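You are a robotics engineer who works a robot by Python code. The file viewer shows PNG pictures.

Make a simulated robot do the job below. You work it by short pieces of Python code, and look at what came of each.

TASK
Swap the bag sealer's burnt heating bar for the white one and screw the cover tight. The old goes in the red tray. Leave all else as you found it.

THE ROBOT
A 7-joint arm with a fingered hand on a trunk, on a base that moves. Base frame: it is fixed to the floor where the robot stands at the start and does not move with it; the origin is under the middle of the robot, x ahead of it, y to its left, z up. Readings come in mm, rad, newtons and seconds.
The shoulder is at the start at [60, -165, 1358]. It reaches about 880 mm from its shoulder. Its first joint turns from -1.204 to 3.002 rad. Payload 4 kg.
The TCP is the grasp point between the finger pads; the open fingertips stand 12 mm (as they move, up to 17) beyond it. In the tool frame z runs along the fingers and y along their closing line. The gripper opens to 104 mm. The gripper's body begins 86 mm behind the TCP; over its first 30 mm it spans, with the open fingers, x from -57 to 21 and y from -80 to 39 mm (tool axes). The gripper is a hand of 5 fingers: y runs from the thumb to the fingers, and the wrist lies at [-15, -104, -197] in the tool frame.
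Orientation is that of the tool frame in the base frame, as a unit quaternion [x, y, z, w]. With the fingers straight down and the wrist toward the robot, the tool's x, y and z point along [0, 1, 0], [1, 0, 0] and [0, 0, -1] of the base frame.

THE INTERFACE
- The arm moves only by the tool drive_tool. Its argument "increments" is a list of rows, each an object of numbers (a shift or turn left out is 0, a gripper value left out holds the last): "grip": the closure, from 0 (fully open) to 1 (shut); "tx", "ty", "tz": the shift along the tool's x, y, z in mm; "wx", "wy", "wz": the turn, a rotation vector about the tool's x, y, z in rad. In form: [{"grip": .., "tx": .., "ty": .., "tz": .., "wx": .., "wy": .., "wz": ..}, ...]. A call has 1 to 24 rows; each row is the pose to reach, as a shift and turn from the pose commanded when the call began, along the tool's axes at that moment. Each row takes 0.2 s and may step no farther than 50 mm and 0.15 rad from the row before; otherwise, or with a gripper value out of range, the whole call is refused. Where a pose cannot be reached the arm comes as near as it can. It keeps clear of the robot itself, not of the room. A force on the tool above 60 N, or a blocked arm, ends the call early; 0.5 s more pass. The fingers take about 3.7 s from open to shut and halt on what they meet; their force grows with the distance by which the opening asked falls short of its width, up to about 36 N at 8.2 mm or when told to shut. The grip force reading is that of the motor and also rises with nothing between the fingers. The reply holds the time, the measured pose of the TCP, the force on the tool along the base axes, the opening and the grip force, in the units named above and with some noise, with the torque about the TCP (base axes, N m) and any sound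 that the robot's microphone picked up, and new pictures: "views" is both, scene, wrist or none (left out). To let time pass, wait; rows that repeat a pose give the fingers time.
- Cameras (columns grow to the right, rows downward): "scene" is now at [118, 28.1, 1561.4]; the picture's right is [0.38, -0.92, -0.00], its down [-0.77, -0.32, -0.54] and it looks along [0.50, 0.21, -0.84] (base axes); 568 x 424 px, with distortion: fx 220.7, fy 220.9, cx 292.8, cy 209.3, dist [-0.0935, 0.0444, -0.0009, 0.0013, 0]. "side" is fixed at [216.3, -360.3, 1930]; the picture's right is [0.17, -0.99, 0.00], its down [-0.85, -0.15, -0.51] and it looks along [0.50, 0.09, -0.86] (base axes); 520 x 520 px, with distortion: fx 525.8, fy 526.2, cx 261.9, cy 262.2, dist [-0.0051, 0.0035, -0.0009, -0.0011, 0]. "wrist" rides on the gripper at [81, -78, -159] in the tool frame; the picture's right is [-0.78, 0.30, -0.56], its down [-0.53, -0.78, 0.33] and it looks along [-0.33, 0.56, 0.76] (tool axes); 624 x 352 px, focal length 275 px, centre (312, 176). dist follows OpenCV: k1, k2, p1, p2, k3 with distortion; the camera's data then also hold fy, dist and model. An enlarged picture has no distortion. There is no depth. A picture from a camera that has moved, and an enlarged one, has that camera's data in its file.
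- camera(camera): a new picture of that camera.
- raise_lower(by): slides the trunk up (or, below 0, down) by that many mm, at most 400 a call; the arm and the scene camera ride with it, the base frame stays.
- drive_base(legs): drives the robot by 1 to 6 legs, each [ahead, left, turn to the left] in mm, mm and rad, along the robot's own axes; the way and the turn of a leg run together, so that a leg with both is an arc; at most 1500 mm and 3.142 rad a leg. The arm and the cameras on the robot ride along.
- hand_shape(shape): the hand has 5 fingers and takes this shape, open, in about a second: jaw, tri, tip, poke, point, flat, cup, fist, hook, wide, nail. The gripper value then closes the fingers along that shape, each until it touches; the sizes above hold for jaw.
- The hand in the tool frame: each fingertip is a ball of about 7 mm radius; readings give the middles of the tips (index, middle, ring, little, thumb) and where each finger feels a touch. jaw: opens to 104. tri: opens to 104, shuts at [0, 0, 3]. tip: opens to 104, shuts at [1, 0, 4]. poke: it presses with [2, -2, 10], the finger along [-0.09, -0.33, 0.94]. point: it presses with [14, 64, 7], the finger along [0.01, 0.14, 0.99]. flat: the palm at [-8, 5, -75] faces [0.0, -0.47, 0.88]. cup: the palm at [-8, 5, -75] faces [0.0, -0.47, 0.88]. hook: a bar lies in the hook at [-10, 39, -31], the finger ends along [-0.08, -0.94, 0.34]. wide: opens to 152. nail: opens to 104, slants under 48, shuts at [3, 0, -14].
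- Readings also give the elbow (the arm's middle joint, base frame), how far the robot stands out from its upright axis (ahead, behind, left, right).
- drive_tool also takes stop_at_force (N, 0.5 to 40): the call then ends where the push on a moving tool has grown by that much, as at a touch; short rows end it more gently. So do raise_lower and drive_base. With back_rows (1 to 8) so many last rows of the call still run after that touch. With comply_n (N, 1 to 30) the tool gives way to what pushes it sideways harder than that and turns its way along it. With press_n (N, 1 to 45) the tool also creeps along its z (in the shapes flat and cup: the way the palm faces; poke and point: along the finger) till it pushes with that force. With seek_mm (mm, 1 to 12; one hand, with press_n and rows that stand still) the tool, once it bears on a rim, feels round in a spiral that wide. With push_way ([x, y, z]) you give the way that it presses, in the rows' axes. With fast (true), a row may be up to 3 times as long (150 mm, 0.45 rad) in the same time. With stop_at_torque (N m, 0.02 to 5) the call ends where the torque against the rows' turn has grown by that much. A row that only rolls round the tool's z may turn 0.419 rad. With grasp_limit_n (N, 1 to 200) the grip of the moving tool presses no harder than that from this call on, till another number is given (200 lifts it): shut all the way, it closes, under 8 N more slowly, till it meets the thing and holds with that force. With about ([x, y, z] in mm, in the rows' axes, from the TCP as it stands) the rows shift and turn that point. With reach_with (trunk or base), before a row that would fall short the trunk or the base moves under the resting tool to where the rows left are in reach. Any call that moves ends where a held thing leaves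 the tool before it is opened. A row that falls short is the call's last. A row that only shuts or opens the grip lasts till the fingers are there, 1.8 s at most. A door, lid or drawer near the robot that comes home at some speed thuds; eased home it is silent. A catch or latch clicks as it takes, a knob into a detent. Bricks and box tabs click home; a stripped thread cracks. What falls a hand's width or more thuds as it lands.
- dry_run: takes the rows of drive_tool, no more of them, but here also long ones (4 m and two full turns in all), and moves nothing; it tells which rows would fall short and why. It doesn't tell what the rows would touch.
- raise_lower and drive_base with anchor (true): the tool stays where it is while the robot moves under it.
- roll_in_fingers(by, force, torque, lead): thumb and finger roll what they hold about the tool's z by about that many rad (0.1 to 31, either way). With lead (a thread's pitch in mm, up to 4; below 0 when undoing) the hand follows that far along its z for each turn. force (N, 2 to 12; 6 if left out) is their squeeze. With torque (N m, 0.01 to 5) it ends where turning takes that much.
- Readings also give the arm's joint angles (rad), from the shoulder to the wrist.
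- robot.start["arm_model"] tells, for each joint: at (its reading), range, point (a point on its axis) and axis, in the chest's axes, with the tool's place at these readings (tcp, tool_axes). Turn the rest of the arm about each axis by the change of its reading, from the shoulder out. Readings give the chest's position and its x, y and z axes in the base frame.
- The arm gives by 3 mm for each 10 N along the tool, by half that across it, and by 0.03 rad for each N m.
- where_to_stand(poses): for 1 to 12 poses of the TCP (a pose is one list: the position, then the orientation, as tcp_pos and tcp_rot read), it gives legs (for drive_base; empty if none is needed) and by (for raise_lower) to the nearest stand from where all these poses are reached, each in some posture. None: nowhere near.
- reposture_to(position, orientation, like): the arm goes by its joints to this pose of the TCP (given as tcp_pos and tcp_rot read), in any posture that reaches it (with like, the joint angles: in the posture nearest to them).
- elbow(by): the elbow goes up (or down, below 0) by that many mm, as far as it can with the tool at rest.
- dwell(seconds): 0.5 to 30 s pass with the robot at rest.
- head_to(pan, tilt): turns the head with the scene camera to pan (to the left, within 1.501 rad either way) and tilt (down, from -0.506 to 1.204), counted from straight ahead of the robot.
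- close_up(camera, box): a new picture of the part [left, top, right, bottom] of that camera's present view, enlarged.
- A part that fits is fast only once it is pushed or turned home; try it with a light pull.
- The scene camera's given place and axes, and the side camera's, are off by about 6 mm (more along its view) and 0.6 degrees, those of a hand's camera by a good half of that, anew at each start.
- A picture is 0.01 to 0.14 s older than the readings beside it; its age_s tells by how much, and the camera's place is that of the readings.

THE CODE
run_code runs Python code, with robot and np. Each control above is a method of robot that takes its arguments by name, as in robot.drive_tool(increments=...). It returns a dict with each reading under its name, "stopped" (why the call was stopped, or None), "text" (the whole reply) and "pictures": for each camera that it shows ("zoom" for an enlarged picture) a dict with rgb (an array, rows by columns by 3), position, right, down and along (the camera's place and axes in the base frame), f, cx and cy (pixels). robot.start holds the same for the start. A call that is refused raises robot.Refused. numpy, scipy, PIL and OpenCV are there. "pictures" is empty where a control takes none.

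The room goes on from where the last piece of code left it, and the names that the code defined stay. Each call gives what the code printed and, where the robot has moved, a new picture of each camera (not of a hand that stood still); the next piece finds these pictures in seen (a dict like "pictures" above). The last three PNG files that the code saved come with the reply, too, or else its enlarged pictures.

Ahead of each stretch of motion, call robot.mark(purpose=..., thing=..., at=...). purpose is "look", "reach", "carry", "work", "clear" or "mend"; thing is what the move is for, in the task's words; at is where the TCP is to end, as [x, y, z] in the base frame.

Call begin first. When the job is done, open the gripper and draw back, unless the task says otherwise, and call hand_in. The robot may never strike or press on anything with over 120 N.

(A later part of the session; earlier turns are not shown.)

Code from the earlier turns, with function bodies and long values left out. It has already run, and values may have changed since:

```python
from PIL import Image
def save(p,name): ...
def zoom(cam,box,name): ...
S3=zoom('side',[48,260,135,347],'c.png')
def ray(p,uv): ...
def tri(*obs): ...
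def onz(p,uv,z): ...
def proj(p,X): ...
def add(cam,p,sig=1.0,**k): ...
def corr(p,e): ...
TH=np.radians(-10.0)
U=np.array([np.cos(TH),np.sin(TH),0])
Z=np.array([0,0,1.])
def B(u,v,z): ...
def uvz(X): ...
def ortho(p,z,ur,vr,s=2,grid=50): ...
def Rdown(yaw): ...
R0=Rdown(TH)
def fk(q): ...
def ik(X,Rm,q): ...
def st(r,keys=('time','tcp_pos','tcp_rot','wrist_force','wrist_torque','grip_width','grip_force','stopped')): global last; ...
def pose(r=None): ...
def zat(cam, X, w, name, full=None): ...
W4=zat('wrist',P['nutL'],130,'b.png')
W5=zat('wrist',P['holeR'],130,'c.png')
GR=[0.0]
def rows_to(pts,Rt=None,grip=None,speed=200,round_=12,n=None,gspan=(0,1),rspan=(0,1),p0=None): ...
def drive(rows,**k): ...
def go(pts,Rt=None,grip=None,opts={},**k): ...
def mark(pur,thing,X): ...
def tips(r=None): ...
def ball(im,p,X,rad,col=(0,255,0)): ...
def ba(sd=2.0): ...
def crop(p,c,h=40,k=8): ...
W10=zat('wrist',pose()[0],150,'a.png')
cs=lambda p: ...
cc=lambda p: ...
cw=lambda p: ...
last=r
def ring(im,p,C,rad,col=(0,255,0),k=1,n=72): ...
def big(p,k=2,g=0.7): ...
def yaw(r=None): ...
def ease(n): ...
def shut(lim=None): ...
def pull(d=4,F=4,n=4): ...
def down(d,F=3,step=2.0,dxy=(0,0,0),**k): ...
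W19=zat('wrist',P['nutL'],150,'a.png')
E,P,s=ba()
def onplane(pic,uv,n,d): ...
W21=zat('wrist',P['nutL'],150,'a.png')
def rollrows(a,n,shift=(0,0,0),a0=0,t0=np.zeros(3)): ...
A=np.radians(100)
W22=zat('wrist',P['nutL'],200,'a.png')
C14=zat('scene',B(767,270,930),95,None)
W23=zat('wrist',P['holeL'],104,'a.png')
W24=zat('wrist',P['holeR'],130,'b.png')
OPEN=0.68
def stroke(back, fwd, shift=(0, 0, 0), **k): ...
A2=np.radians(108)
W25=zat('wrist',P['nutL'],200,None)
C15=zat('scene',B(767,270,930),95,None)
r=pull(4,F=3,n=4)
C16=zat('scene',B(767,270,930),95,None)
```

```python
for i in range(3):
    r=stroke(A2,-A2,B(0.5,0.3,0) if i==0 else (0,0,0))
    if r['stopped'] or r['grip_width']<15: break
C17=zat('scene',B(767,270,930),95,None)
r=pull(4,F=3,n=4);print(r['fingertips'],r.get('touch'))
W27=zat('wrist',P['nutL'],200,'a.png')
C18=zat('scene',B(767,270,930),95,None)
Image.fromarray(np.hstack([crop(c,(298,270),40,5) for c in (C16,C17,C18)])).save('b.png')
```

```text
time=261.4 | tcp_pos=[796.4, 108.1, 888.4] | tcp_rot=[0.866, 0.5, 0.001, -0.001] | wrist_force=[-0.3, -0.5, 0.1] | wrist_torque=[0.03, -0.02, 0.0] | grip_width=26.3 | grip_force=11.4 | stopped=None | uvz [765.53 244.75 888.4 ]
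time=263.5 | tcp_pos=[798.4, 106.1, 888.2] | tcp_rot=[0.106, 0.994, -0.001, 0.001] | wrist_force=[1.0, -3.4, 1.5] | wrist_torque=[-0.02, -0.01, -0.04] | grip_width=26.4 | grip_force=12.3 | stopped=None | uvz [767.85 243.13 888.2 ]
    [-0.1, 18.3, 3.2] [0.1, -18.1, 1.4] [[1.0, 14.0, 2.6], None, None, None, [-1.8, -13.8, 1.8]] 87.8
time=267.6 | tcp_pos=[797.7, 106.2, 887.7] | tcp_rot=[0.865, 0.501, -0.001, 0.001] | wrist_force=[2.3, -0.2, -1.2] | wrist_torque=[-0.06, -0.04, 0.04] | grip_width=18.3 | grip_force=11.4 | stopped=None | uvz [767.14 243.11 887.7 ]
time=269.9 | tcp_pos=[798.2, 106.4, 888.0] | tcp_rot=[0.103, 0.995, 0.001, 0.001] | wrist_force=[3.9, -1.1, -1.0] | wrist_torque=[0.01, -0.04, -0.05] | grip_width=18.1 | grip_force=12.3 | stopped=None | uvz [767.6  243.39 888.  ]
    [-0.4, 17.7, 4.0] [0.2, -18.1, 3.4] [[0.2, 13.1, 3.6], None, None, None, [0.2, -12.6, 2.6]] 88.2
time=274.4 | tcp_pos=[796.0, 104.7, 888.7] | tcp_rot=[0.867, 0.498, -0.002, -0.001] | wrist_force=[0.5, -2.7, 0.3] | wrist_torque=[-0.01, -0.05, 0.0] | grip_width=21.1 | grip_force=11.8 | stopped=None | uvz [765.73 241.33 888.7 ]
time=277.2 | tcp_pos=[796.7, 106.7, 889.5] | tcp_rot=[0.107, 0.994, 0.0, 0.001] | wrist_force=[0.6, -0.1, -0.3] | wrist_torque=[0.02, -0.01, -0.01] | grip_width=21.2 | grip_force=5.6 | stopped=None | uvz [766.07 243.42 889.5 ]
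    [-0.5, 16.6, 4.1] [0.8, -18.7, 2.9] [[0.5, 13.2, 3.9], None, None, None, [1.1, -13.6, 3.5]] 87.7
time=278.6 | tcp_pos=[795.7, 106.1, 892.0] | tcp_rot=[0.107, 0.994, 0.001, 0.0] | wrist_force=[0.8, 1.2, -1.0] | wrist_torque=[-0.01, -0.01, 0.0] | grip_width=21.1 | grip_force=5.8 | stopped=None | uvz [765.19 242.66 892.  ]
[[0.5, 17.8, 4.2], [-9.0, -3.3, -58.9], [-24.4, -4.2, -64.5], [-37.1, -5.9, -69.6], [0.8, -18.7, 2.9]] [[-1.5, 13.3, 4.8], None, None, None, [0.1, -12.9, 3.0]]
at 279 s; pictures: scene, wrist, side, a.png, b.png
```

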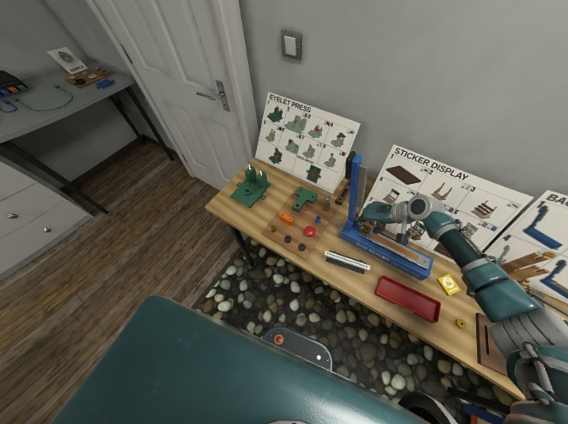

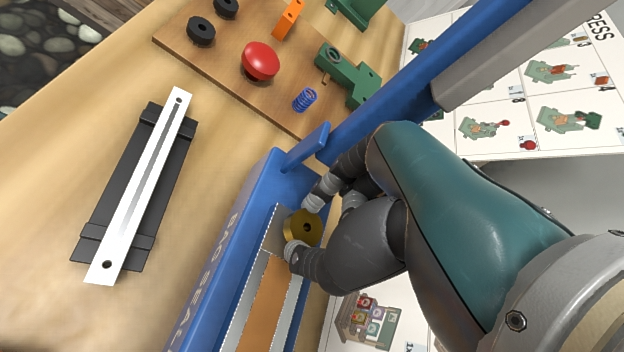

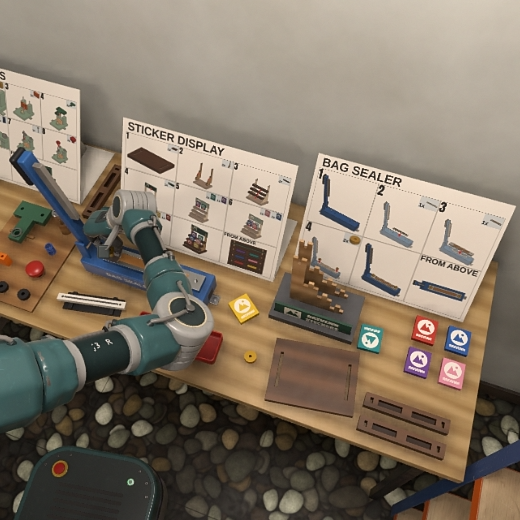

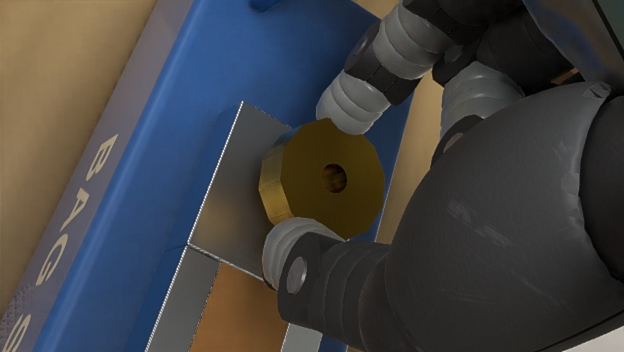

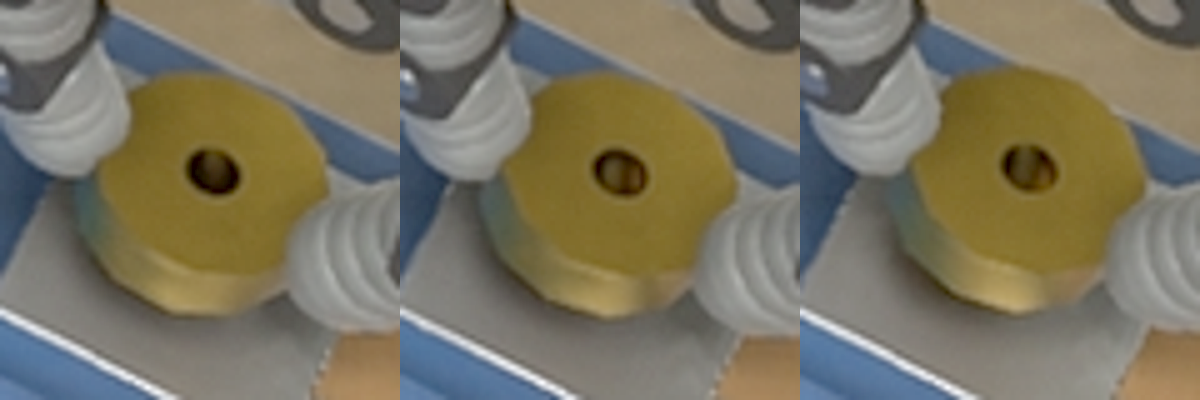

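```python
NL=B(660,-102,0)
mark('carry','left cover nut',NL+815*Z)
r=drive([dict(tz=-3.5*(i+1),grip=1.0) for i in range(4)],stop_at_force=4,grasp_limit_n=12);print(r['fingertips'],r.get('touch'))
W28=zat('wrist',pose()[0]-12*Z,200,'a.png')
C19=zat('scene',B(767,270,930),95,None);Image.fromarray(crop(C19,(298,260),70,6)).save('b.png')
```

```text
time=280.6 | tcp_pos=[796.0, 108.6, 907.7] | tcp_rot=[0.107, 0.994, 0.001, 0.0] | wrist_force=[-0.4, -0.2, -0.5] | wrist_torque=[0.02, 0.02, 0.03] | grip_width=19.6 | grip_force=5.7 | stopped=None | uvz [765.05 245.17 907.7 ]
[[0.5, 17.8, 4.2], [-8.8, -2.9, -58.3], [-25.2, -5.1, -62.8], [-37.1, -5.9, -69.6], [0.8, -18.7, 2.9]] [[-0.9, 12.6, 3.9], None, None, None, [1.5, -13.1, 3.3]]
at 281 s; pictures: scene, wrist, side, a.png, b.png
```

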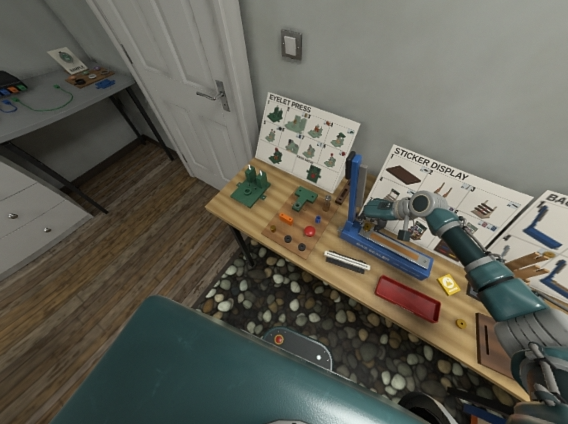

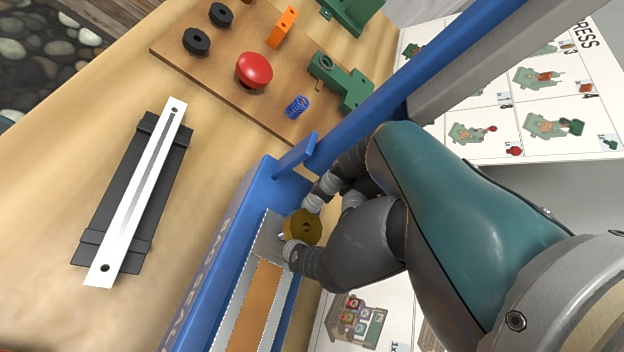

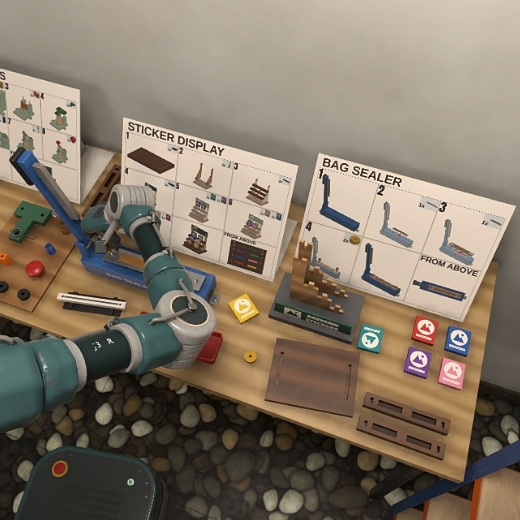

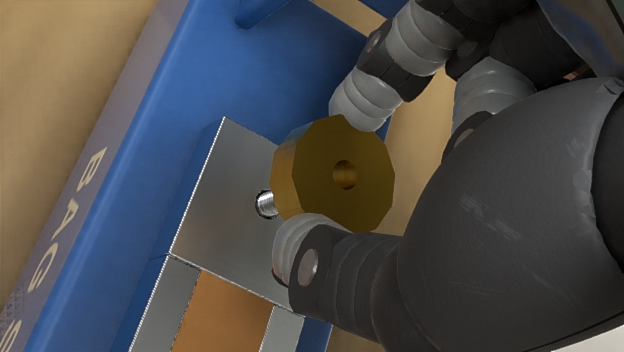

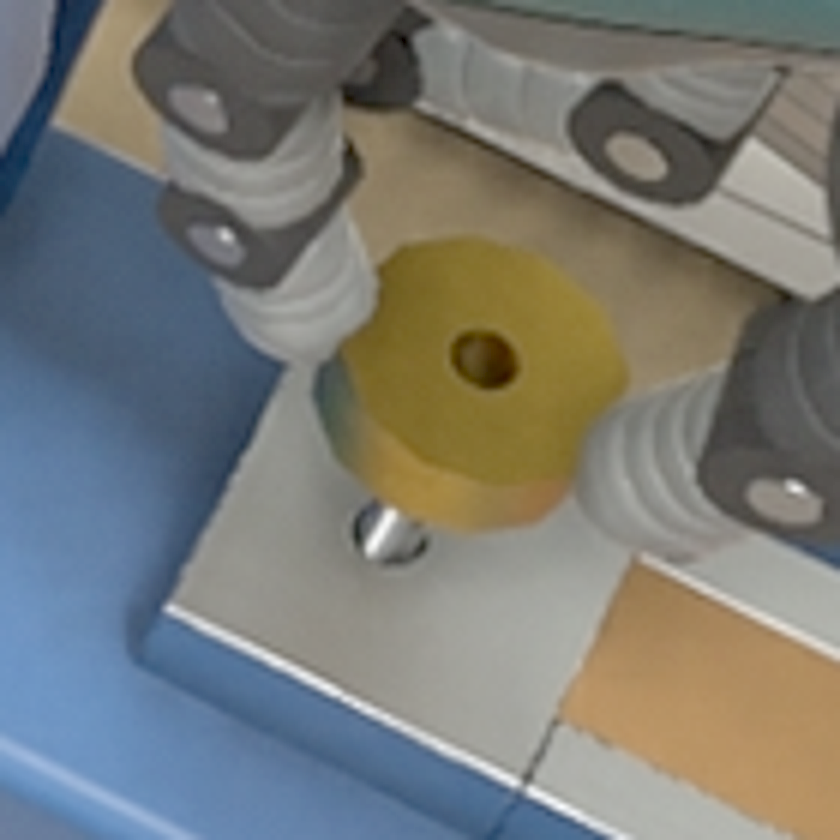

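```python
print(uvz(onz(cw(W28),(267,204),871.5)))
r=go([B(745,195,916),B(668,-70,890),NL+860*Z,NL+824*Z],R0,speed=170,rspan=(0.03,0.85),n=22)
if r['grip_width']>12 and not r['stopped']:
    r=down(14,F=2.5,step=2)
    mark('clear','left cover nut',pose()[0])
    r=drive([{'grip':0.64}])
W29=zat('wrist',pose()[0],150,'a.png');nl_rel=pose()
C20=zat('scene',B(767,140,870),110,'b.png');S13=zat('side',B(767,140,870),125,'c.png')
```

```text
[766.65 243.6  871.5 ]
time=285.3 | tcp_pos=[633.9, -218.1, 825.0] | tcp_rot=[0.764, 0.645, -0.001, 0.001] | wrist_force=[-0.3, -0.3, -1.2] | wrist_torque=[0.01, 0.01, -0.01] | grip_width=19.3 | grip_force=4.9 | stopped=None | uvz [ 662.14 -104.71  825.  ]
time=287.0 | tcp_pos=[633.3, -218.6, 817.0] | tcp_rot=[0.764, 0.645, -0.001, 0.001] | wrist_force=[-0.4, -0.2, -0.5] | wrist_torque=[0.02, 0.02, -0.01] | grip_width=21.6 | grip_force=6.3 | stopped=stopped in row 6: the force on the tool changed by as much as was asked; the commanded pose now lies on the row's line, as far along as the tool got | uvz [ 661.64 -105.31  817.  ]
time=288.5 | tcp_pos=[633.3, -218.5, 817.1] | tcp_rot=[0.764, 0.645, -0.001, 0.001] | wrist_force=[-0.4, -0.1, -0.4] | wrist_torque=[0.04, -0.02, 0.01] | grip_width=37.4 | grip_force=0.0 | stopped=None | uvz [ 661.62 -105.21  817.1 ]
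at 289 s; pictures: scene, wrist, side, a.png, b.png, c.png
```

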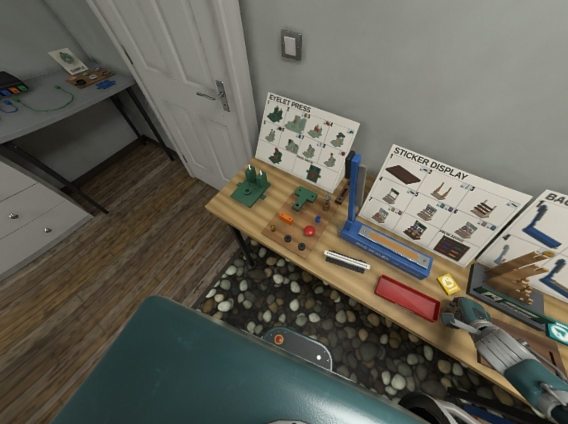

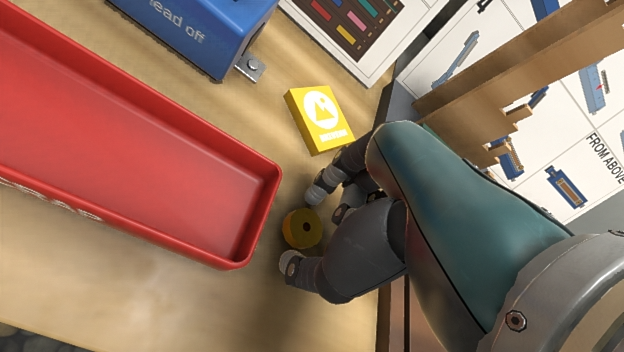

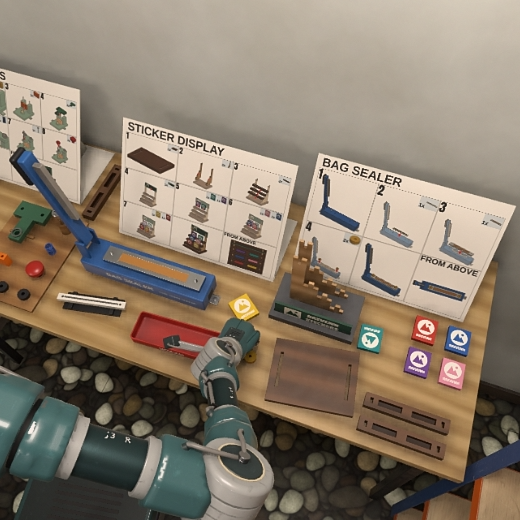

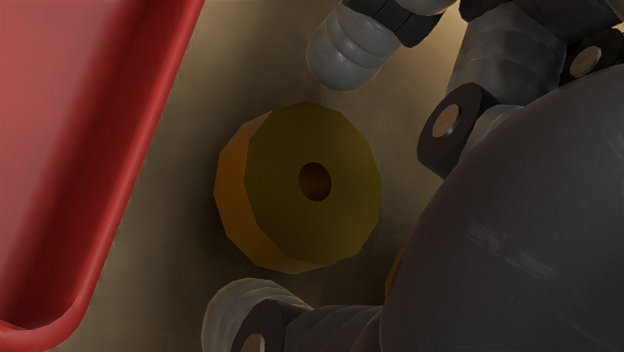

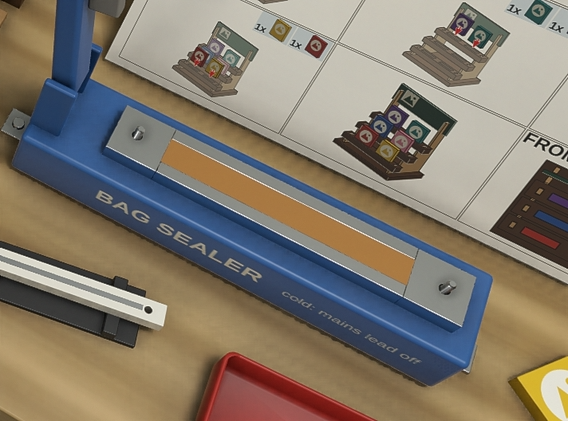

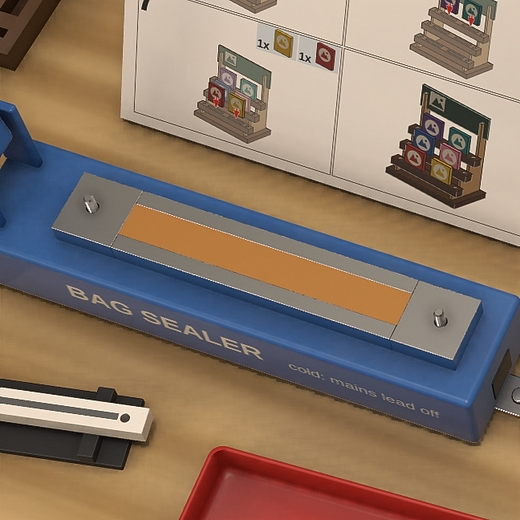

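```python
E,P,s=ba()
print(s.x[:21]);print(np.abs(s.fun[21:]).max(),s.fun[-8:])
for n in P: print(n,uvz(P[n]))
def height(pic,Xtop,uv):
    o,d=ray(pic,uv);t=((Xtop-o)[:2]@d[:2])/(d[:2]@d[:2]);return Xtop[2]-(o+t*d)[2]
print('cover',height(cw(W10),onz(cw(W10),(154,289),870.3),(122,296)),height(cw(W4),onz(cw(W4),(160,243),871),(161,275)),height(cw(W19),onz(cw(W19),(167,258),871),(147,267)))
print('bar',height(cw(W5),onz(cw(W5),(366,246),826),(362,256)),height(cs(S3),onz(cs(S3),(457,289),826),(462,300)),height(cs(S3),onz(cs(S3),(52,231),826),(60,243)))
CV=B(766.3,136,0)
mark('reach','cover',CV+872*Z)
r=go([NL+880*Z,B(700,0,920),CV+925*Z,CV+905*Z],R0,speed=230)
r=robot.hand_shape(shape='tri');st(r);GR[0]=0;print(r['fingertips'],r['joint angles'])
```

```text
[ 0.36  0.43 -0.57  1.04 -0.9   0.18  1.05  0.56 -1.22  0.74  0.14  1.81  1.42  0.54 -0.41  1.43 -0.11  1.55  0.84  0.58 -0.46]
3.282047344096611 [ 1.8   3.28  0.99  0.95  0.56  0.92 -0.31  2.6 ]
barBL [648.65 336.96 826.26]
barBR [680.92 174.62 823.33]
barFL [633.17 333.95 826.13]
barFR [664.95 171.65 824.45]
card2TL [1057.87 -163.43 1067.02]
cardBL [860.33 293.21 808.01]
cardBR [ 858.94 -129.51  806.85]
cardTL [1010.07  290.45 1070.2 ]
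cardTR [1011.89 -130.9  1065.72]
covBL [785.94 259.41 871.59]
covBR [786.38  12.09 870.11]
covFL [746.6  260.03 872.69]
covFR [746.64  12.18 870.36]
holeL [643.15 323.22 827.06]
holeR [670.1  184.85 826.27]
nutL [766.04 244.34 887.48]
nutR [766.33  28.04 885.86]
screw [765.92 -14.05 809.71]
standFL [620.69 317.95 807.57]
standFR [648.86 180.74 804.57]
tabFR [754.38 -24.41 807.65]
winBL [777.39 221.93 872.14]
winBR [777.2   50.21 870.88]
winFL [755.49 222.21 872.76]
winFR [755.79  50.15 870.7 ]
cover 12.736647366722195 10.534699114315345 9.62703228774285
bar 9.84209483252448 9.601947215984637 10.131495635242572
time=291.3 | tcp_pos=[781.0, 0.2, 904.9] | tcp_rot=[0.765, 0.644, -0.001, 0.0] | wrist_force=[-0.3, 0.6, 0.1] | wrist_torque=[-0.01, 0.01, -0.01] | grip_width=37.5 | grip_force=0.1 | stopped=None | uvz [769.1  135.82 904.9 ]
time=292.2 | tcp_pos=[781.0, 0.2, 905.0] | tcp_rot=[0.765, 0.644, 0.0, 0.0] | wrist_force=[-0.3, -0.8, -0.9] | wrist_torque=[0.0, -0.01, -0.04] | grip_width=98.5 | grip_force=0.0 | stopped=None | uvz [769.1  135.82 905.  ]
[[7.9, 57.7, 3.5], [-9.2, 52.8, 4.3], [-25.0, -6.8, -54.7], [-36.2, -8.4, -61.3], [-0.4, -58.5, 1.7]] [0.335, 0.702, -0.71, 1.808, 0.225, -1.192, 0.958]
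at 292 s; pictures: scene, wrist, side
```

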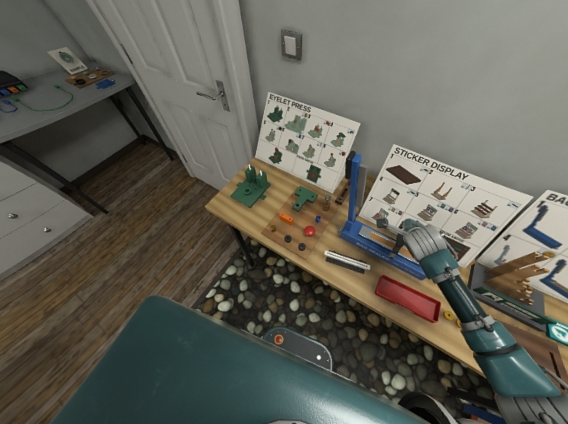

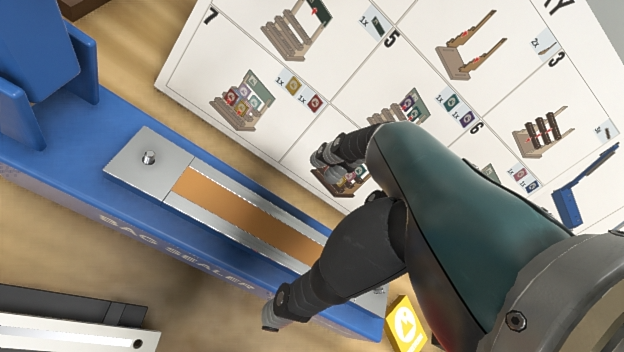

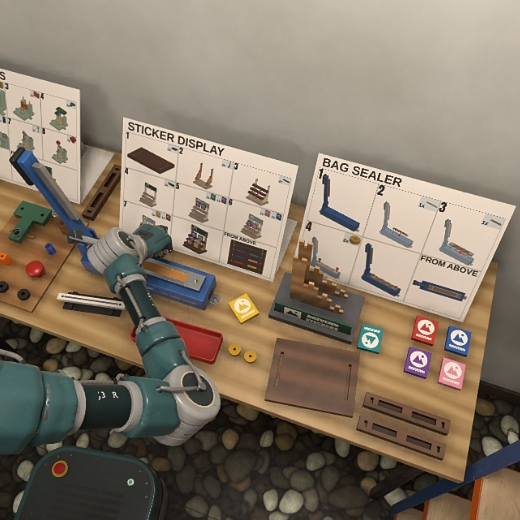

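```python
W30=zat('wrist',B(766,244,872),110,'a.png');W31=zat('wrist',B(766,28,872),104,None)
r=go([CV+0.8*U+879*Z],R0,grip=0.53,n=9)
print(r['fingertips'])
e=CV+0.8*U-pose()[0];e[2]=0;print(uvz(e))
r=down(12,F=2.5,step=2,dxy=e*0.7);print(r['fingertips'],r.get('touch'))
W32=zat('wrist',pose()[0],220,'b.png')
```

```text
time=295.1 | tcp_pos=[776.9, 4.2, 878.9] | tcp_rot=[0.768, 0.64, -0.001, -0.001] | wrist_force=[0.0, 0.0, 0.4] | wrist_torque=[0.01, -0.01, 0.01] | grip_width=48.7 | grip_force=0.1 | stopped=None | uvz [764.37 139.04 878.9 ]
[[9.2, 31.1, 3.5], [-7.4, 31.3, 3.9], [-25.0, -6.8, -54.7], [-36.6, -7.6, -61.1], [0.4, -32.0, 2.9]]
[ 2.73 -3.04  0.  ]
time=296.7 | tcp_pos=[778.1, -0.2, 867.2] | tcp_rot=[0.768, 0.64, -0.001, -0.001] | wrist_force=[-1.3, 0.6, 0.9] | wrist_torque=[0.01, -0.03, 0.01] | grip_width=49.2 | grip_force=0.1 | stopped=None | uvz [766.31 134.92 867.2 ]
[[8.4, 32.3, 4.3], [-9.0, 32.2, 3.6], [-25.0, -6.8, -54.7], [-36.6, -7.6, -61.1], [0.0, -32.7, 3.8]] [[12.9, 33.0, 12.4], [-13.1, 31.2, 12.0], None, None, None]
at 297 s; pictures: scene, wrist, side, a.png, b.png
```

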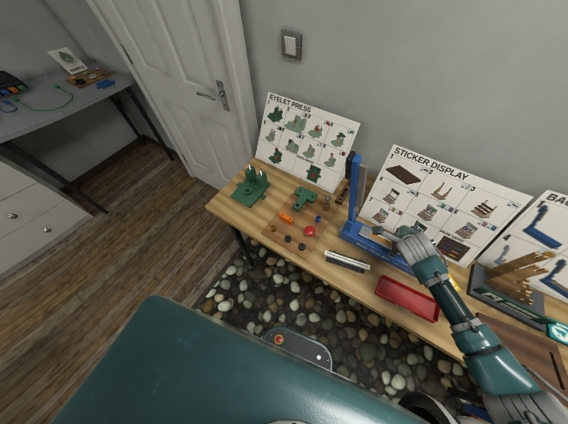

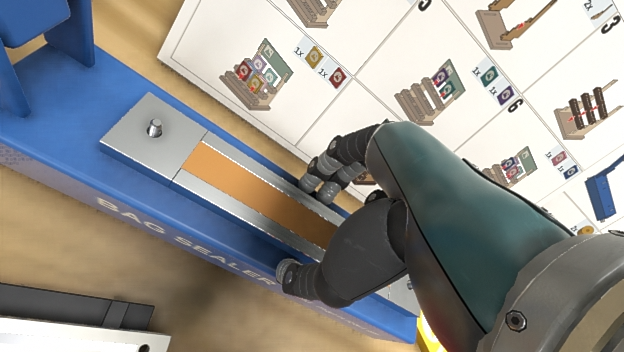

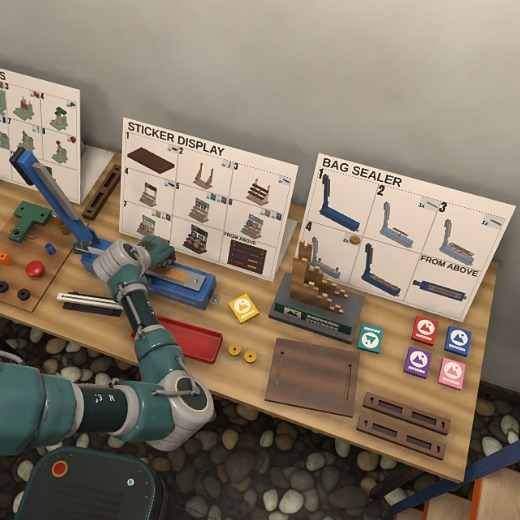

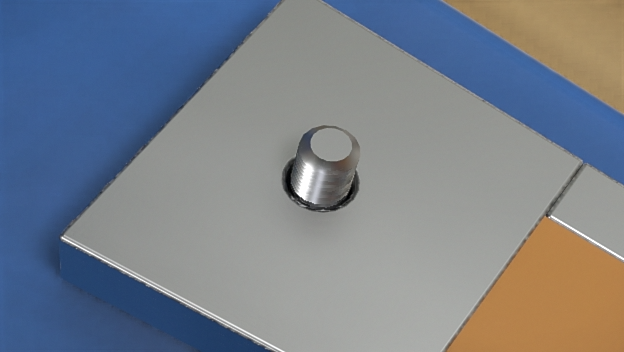

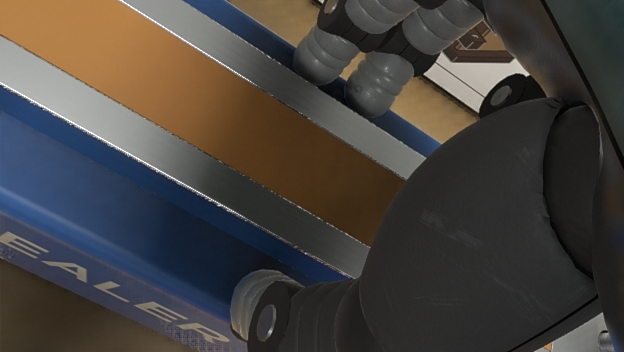

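```python
r=drive([{'tz':-1.5,'grip':0.58},{'tz':-1.5,'grip':1.0}],grasp_limit_n=18);print(r['fingertips'],r.get('touch'))
cov_grip=last
W33=zat('wrist',B(766,244,872),110,None);W34=zat('wrist',B(766,28,872),104,None)
CP=B(583,251,0)
mark('carry','cover',CP+813*Z)
r=drive([dict(tz=-z_) for z_ in (2,5,9,14,19,24,29,33)],stop_at_force=9);print(r['fingertips'],r.get('touch'))
cov_up=last
W35=zat('wrist',B(766,244,890),150,'a.png')
C21=zat('scene',B(767,140,880),110,'b.png');S14=zat('side',B(767,140,880),125,'c.png')
```

```text
time=298.1 | tcp_pos=[778.6, -0.3, 869.1] | tcp_rot=[0.768, 0.64, -0.001, -0.002] | wrist_force=[0.4, 0.9, -0.1] | wrist_torque=[-0.04, 0.01, 0.0] | grip_width=35.8 | grip_force=18.0 | stopped=None | uvz [766.82 134.91 869.1 ]
[[9.1, 25.1, 4.0], [-8.6, 26.3, 2.0], [-25.3, -6.8, -60.9], [-35.6, -6.9, -66.1], [0.2, -24.1, 3.2]] [[8.8, 21.1, 4.7], [-9.2, 21.5, 3.0], None, None, [-0.6, -19.0, 3.3]]
time=300.1 | tcp_pos=[779.7, -0.7, 900.5] | tcp_rot=[0.768, 0.64, -0.001, -0.001] | wrist_force=[0.2, -1.0, -1.4] | wrist_torque=[0.0, 0.04, 0.02] | grip_width=35.1 | grip_force=17.8 | stopped=None | uvz [767.98 134.7  900.5 ]
[[9.1, 25.1, 4.0], [-9.1, 25.1, 3.7], [-24.6, -5.0, -65.2], [-36.6, -4.9, -70.6], [0.2, -24.1, 3.2]] [[8.4, 21.4, 3.6], [-8.9, 21.5, 4.1], None, None, [0.5, -19.1, 2.7]]
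at 300 s; pictures: scene, wrist, side, a.png, b.png, c.png
```

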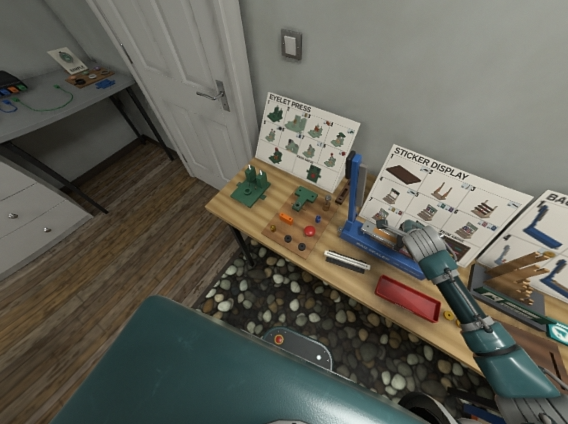

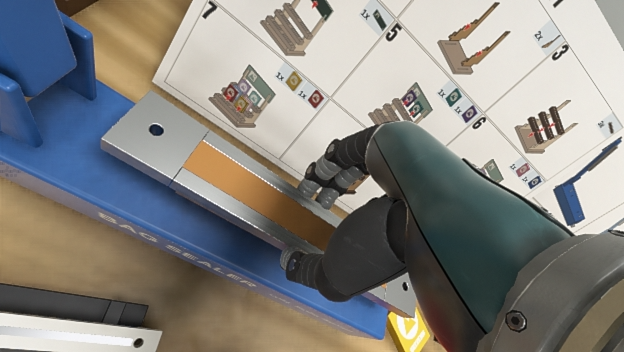

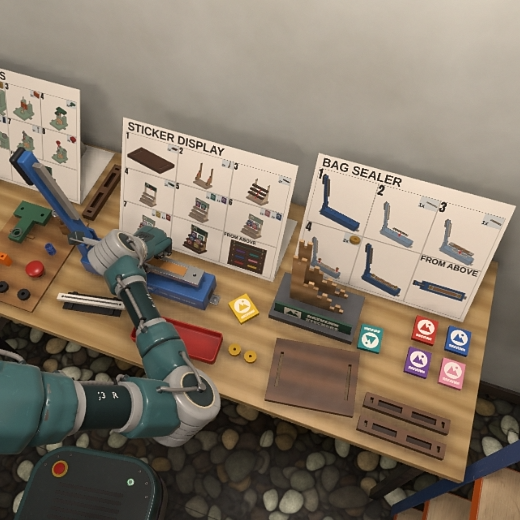

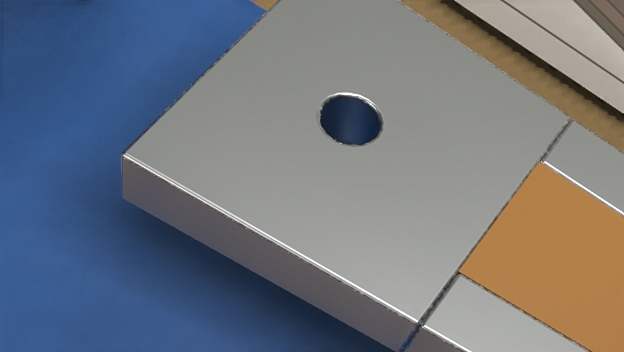

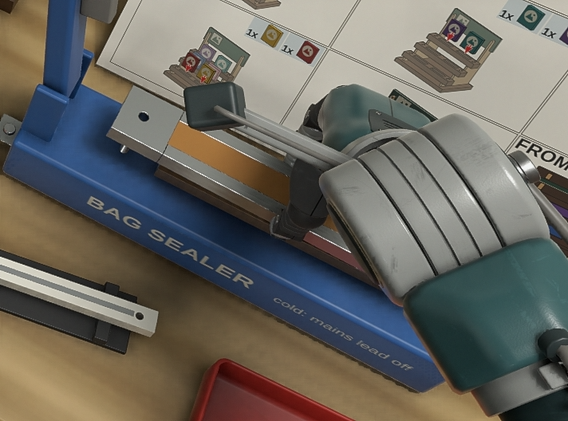

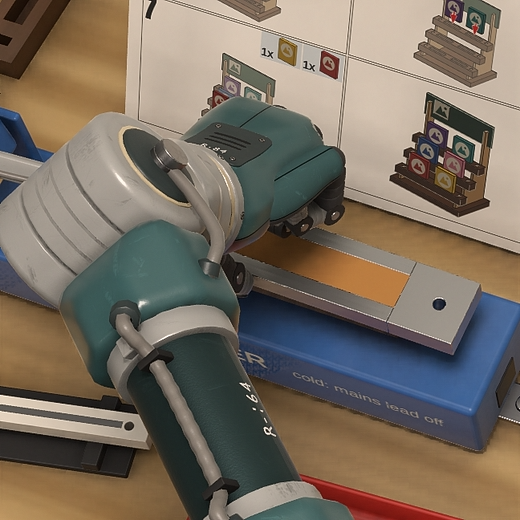

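```python
W36=zat('wrist',B(766,244,903),110,None);W37=zat('wrist',B(766,28,903),104,None)
Image.fromarray(np.vstack([np.hstack([W33['rgb'],W34['rgb']]),np.hstack([W36['rgb'],W37['rgb']])])).save('b.png')
C22=zat('scene',B(620,250,803),130,None)
im=ortho(cc(C22),804,(530,740),(80,420),3.2,grid=20)
Image.fromarray(im).save('a.png')
```

```text
at 300 s; pictures: b.png, a.png
```

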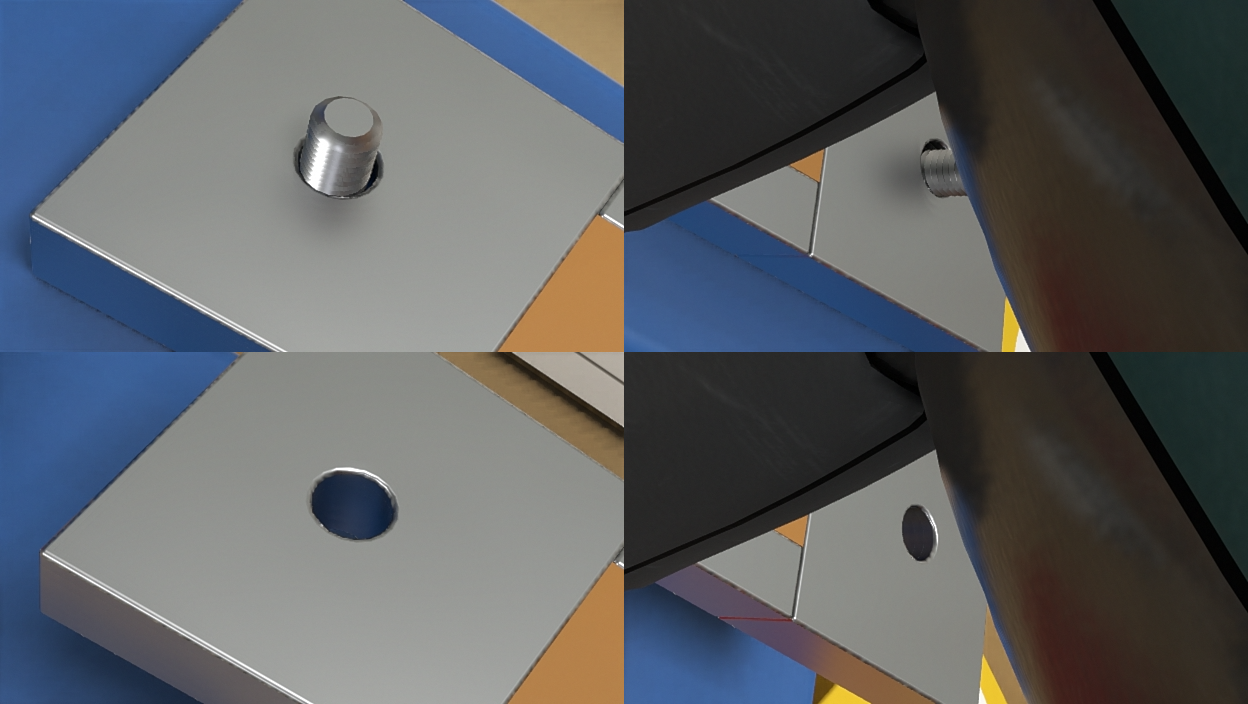

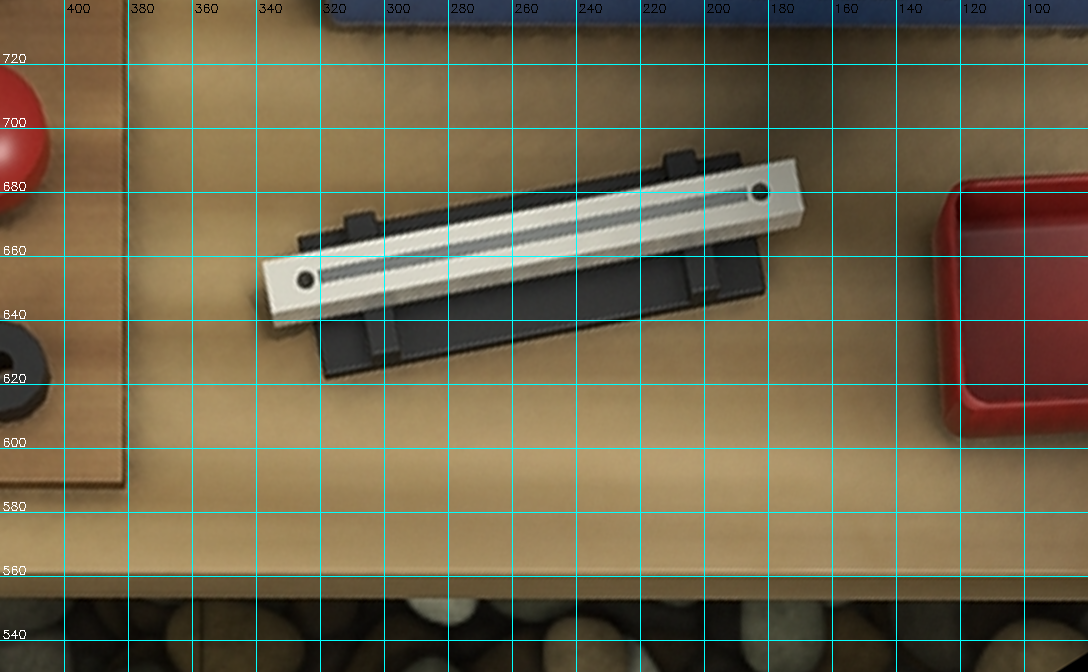

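```python
CP=B(584,250.5,0)
mark('carry','cover',CP+814*Z)
r=go([B(700,142,903),CP+880*Z,CP+836*Z],R0,speed=150)
print(r['fingertips'],r['joint angles'],np.degrees(yaw()-TH))
W38=zat('wrist',B(590,370,815),200,'a.png')
S15=zat('side',B(600,130,815),87,'b.png')
C23=zat('scene',B(767,140,865),100,'c.png')
```

```text
time=303.2 | tcp_pos=[618.5, 146.0, 835.4] | tcp_rot=[0.766, 0.643, -0.002, 0.0] | wrist_force=[-0.2, 0.5, -1.3] | wrist_torque=[0.0, 0.0, 0.01] | grip_width=35.1 | grip_force=18.1 | stopped=None | uvz [583.75 251.18 835.4 ]
[[9.1, 25.1, 4.0], [-9.1, 25.1, 3.7], [-24.6, -5.0, -65.2], [-36.6, -4.9, -70.6], [0.2, -24.1, 3.2]] [0.045, 0.478, -0.97, 1.957, -0.309, -1.356, 1.26] 0.021689771313390775
at 303 s; pictures: scene, wrist, side, a.png, b.png, c.png
```

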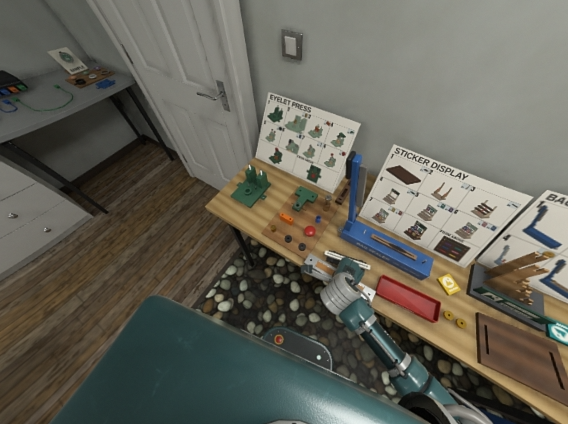

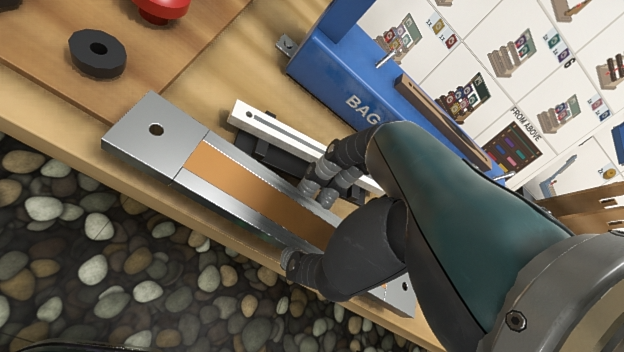

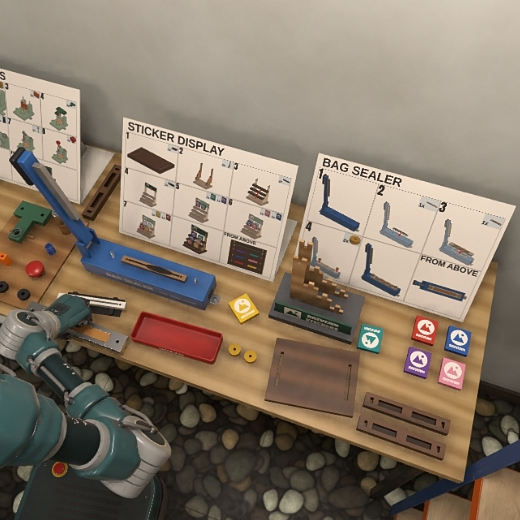

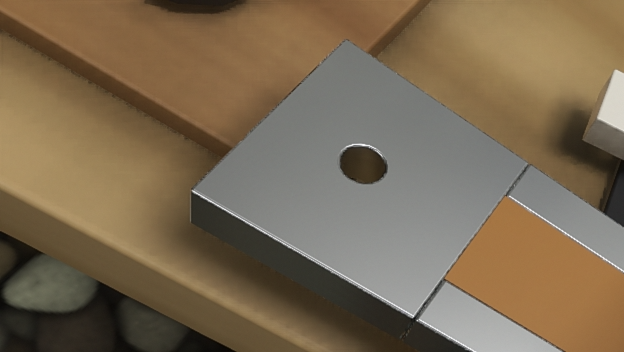

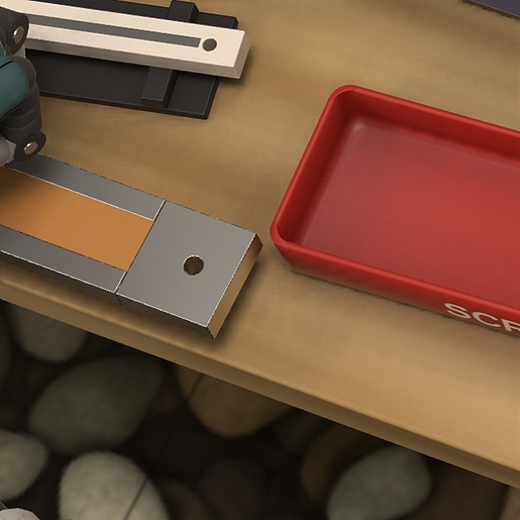

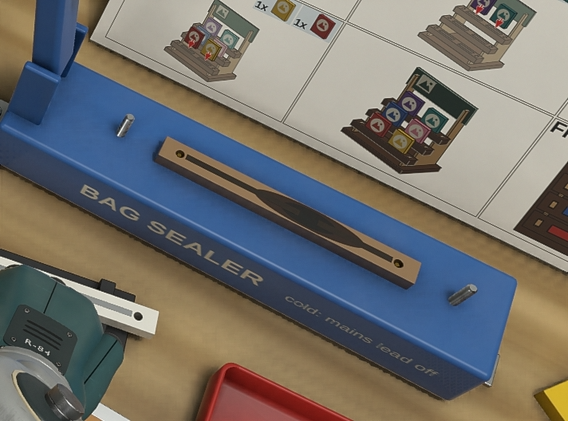

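```python
w=cw(W38)
print('cover end',uvz(onz(w,(192,190),838)),uvz(onz(w,(347,40),838)),'board',uvz(onz(w,(400,28),806)),uvz(onz(w,(200,143),804)),'edge',uvz(onz(w,(150,265),804)))
w=cs(S15);print('cover end',uvz(onz(w,(257,233),836)),'tray',uvz(onz(w,(274,241),826)),uvz(onz(w,(296,271),804)))
ok=uvz(onz(cw(W38),(400,28),806))[1]-uvz(onz(cw(W38),(347,40),838))[1]>3
if ok:
    r=down(28,F=3,step=3.5);print(r['fingertips'],r.get('touch'))
    cov_down=last
    W39=zat('wrist',B(590,370,815),200,'a.png')
    S16=zat('side',B(600,130,815),87,'b.png')
    S17=zat('side',B(766,136,865),110,'c.png')
```

```text
cover end [566.09 375.89 838.  ] [606.89 375.89 838.  ] board [638.64 379.52 806.  ] [588.82 391.07 804.  ] edge [562.51 381.93 804.  ]
cover end [602.19 126.98 836.  ] tray [604.46 123.47 826.  ] [602.83 118.62 804.  ]
time=305.4 | tcp_pos=[616.5, 145.7, 814.1] | tcp_rot=[0.766, 0.643, -0.001, -0.001] | wrist_force=[-0.1, 0.4, -1.3] | wrist_torque=[0.01, 0.0, 0.0] | grip_width=35.7 | grip_force=18.0 | stopped=stopped in row 8: the force on the tool changed by as much as was asked; the commanded pose now lies on the row's line, as far along as the tool got | uvz [581.83 250.54 814.1 ]
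[[9.3, 25.9, 3.9], [-7.7, 26.4, 3.0], [-25.1, -4.3, -64.6], [-36.6, -4.9, -70.6], [0.2, -23.2, 2.0]] [[9.1, 21.1, 3.4], [-9.2, 21.2, 3.7], None, None, [0.0, -18.4, 1.9]]
at 305 s; pictures: scene, wrist, side, a.png, b.png, c.png
```

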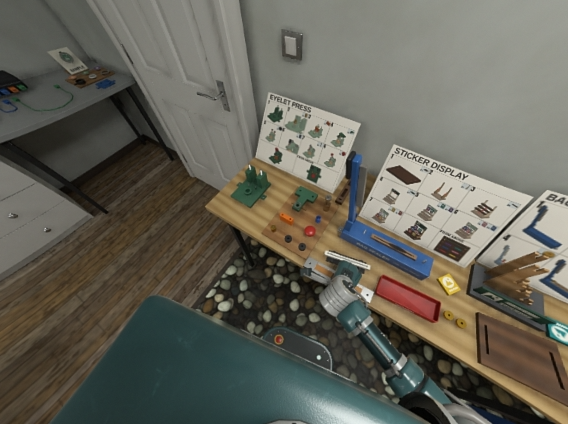

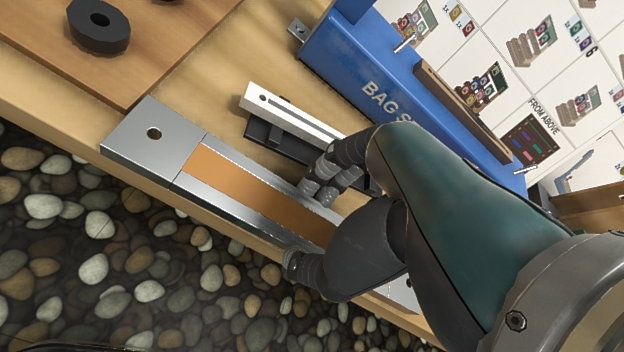

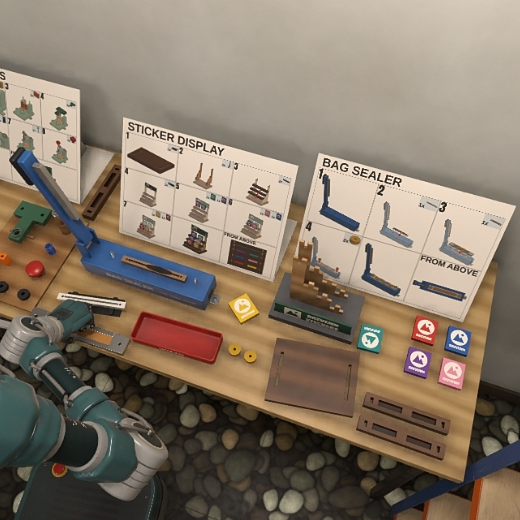

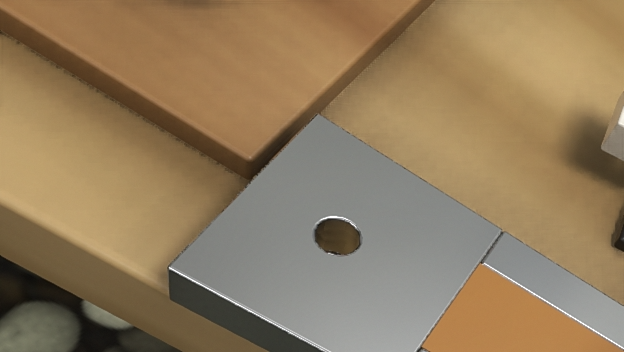

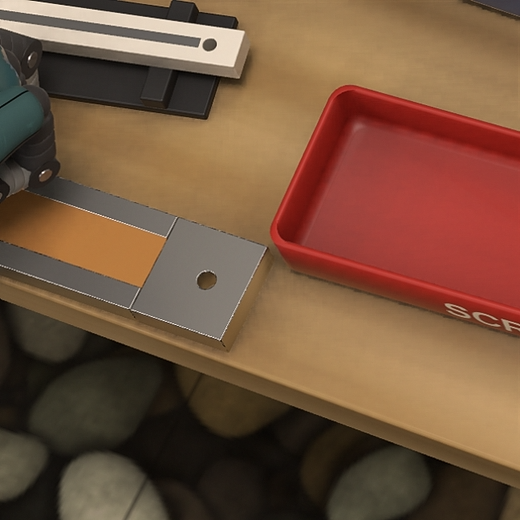

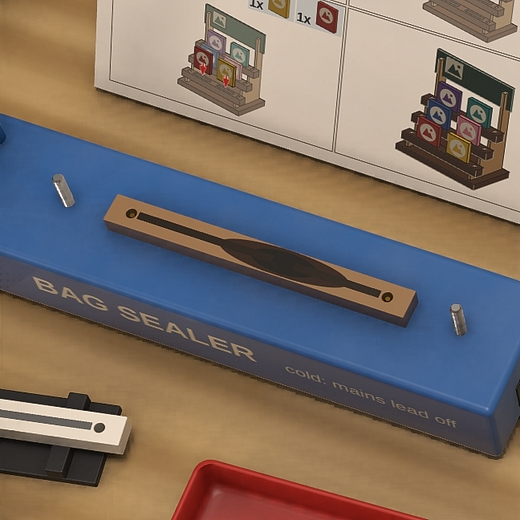

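```python
mark('clear','cover',pose()[0]+40*Z)
r=drive([{'grip':0.53}])
W40=zat('wrist',B(766,235,870),110,None);W41=zat('wrist',B(766,45,870),110,None);W42=zat('wrist',P['holeL'],110,None)
W43=zat('wrist',B(583,359,816),110,None);W44=zat('wrist',B(583,143,816),104,None);cov_rel=last
Image.fromarray(np.vstack([np.hstack([W40['rgb'],W41['rgb']]),np.hstack([W42['rgb'],W43['rgb']])])).save('a.png')
mark('reach','burnt heating bar',CV+870*Z)
r=go([B(583,250,870),B(700,160,915),CV+0.8*U+915*Z,CV+0.8*U+888*Z],R0,grip=0.72,gspan=(0.25,0.9),speed=200)
print(r['fingertips'],np.degrees(yaw()-TH))
W45=zat('wrist',B(766,222,870),150,'b.png');W46=zat('wrist',pose()[0],220,'c.png')
```

```text
time=307.0 | tcp_pos=[616.9, 145.8, 813.7] | tcp_rot=[0.766, 0.643, -0.001, -0.001] | wrist_force=[0.2, -1.1, -0.6] | wrist_torque=[-0.02, -0.01, 0.04] | grip_width=48.8 | grip_force=0.1 | stopped=None | uvz [582.21 250.71 813.7 ]
time=310.1 | tcp_pos=[779.0, 1.9, 888.6] | tcp_rot=[0.766, 0.643, -0.001, -0.001] | wrist_force=[-0.5, -0.3, 0.5] | wrist_torque=[0.0, 0.0, 0.01] | grip_width=28.8 | grip_force=0.1 | stopped=None | uvz [766.84 137.14 888.6 ]
[[9.5, 22.1, 4.7], [-8.6, 22.6, 4.6], [-25.9, -7.7, -54.9], [-36.9, -7.9, -60.6], [0.2, -22.9, 2.8]] 0.021895589993405278
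at 310 s; pictures: scene, wrist, side, a.png, b.png, c.png
```

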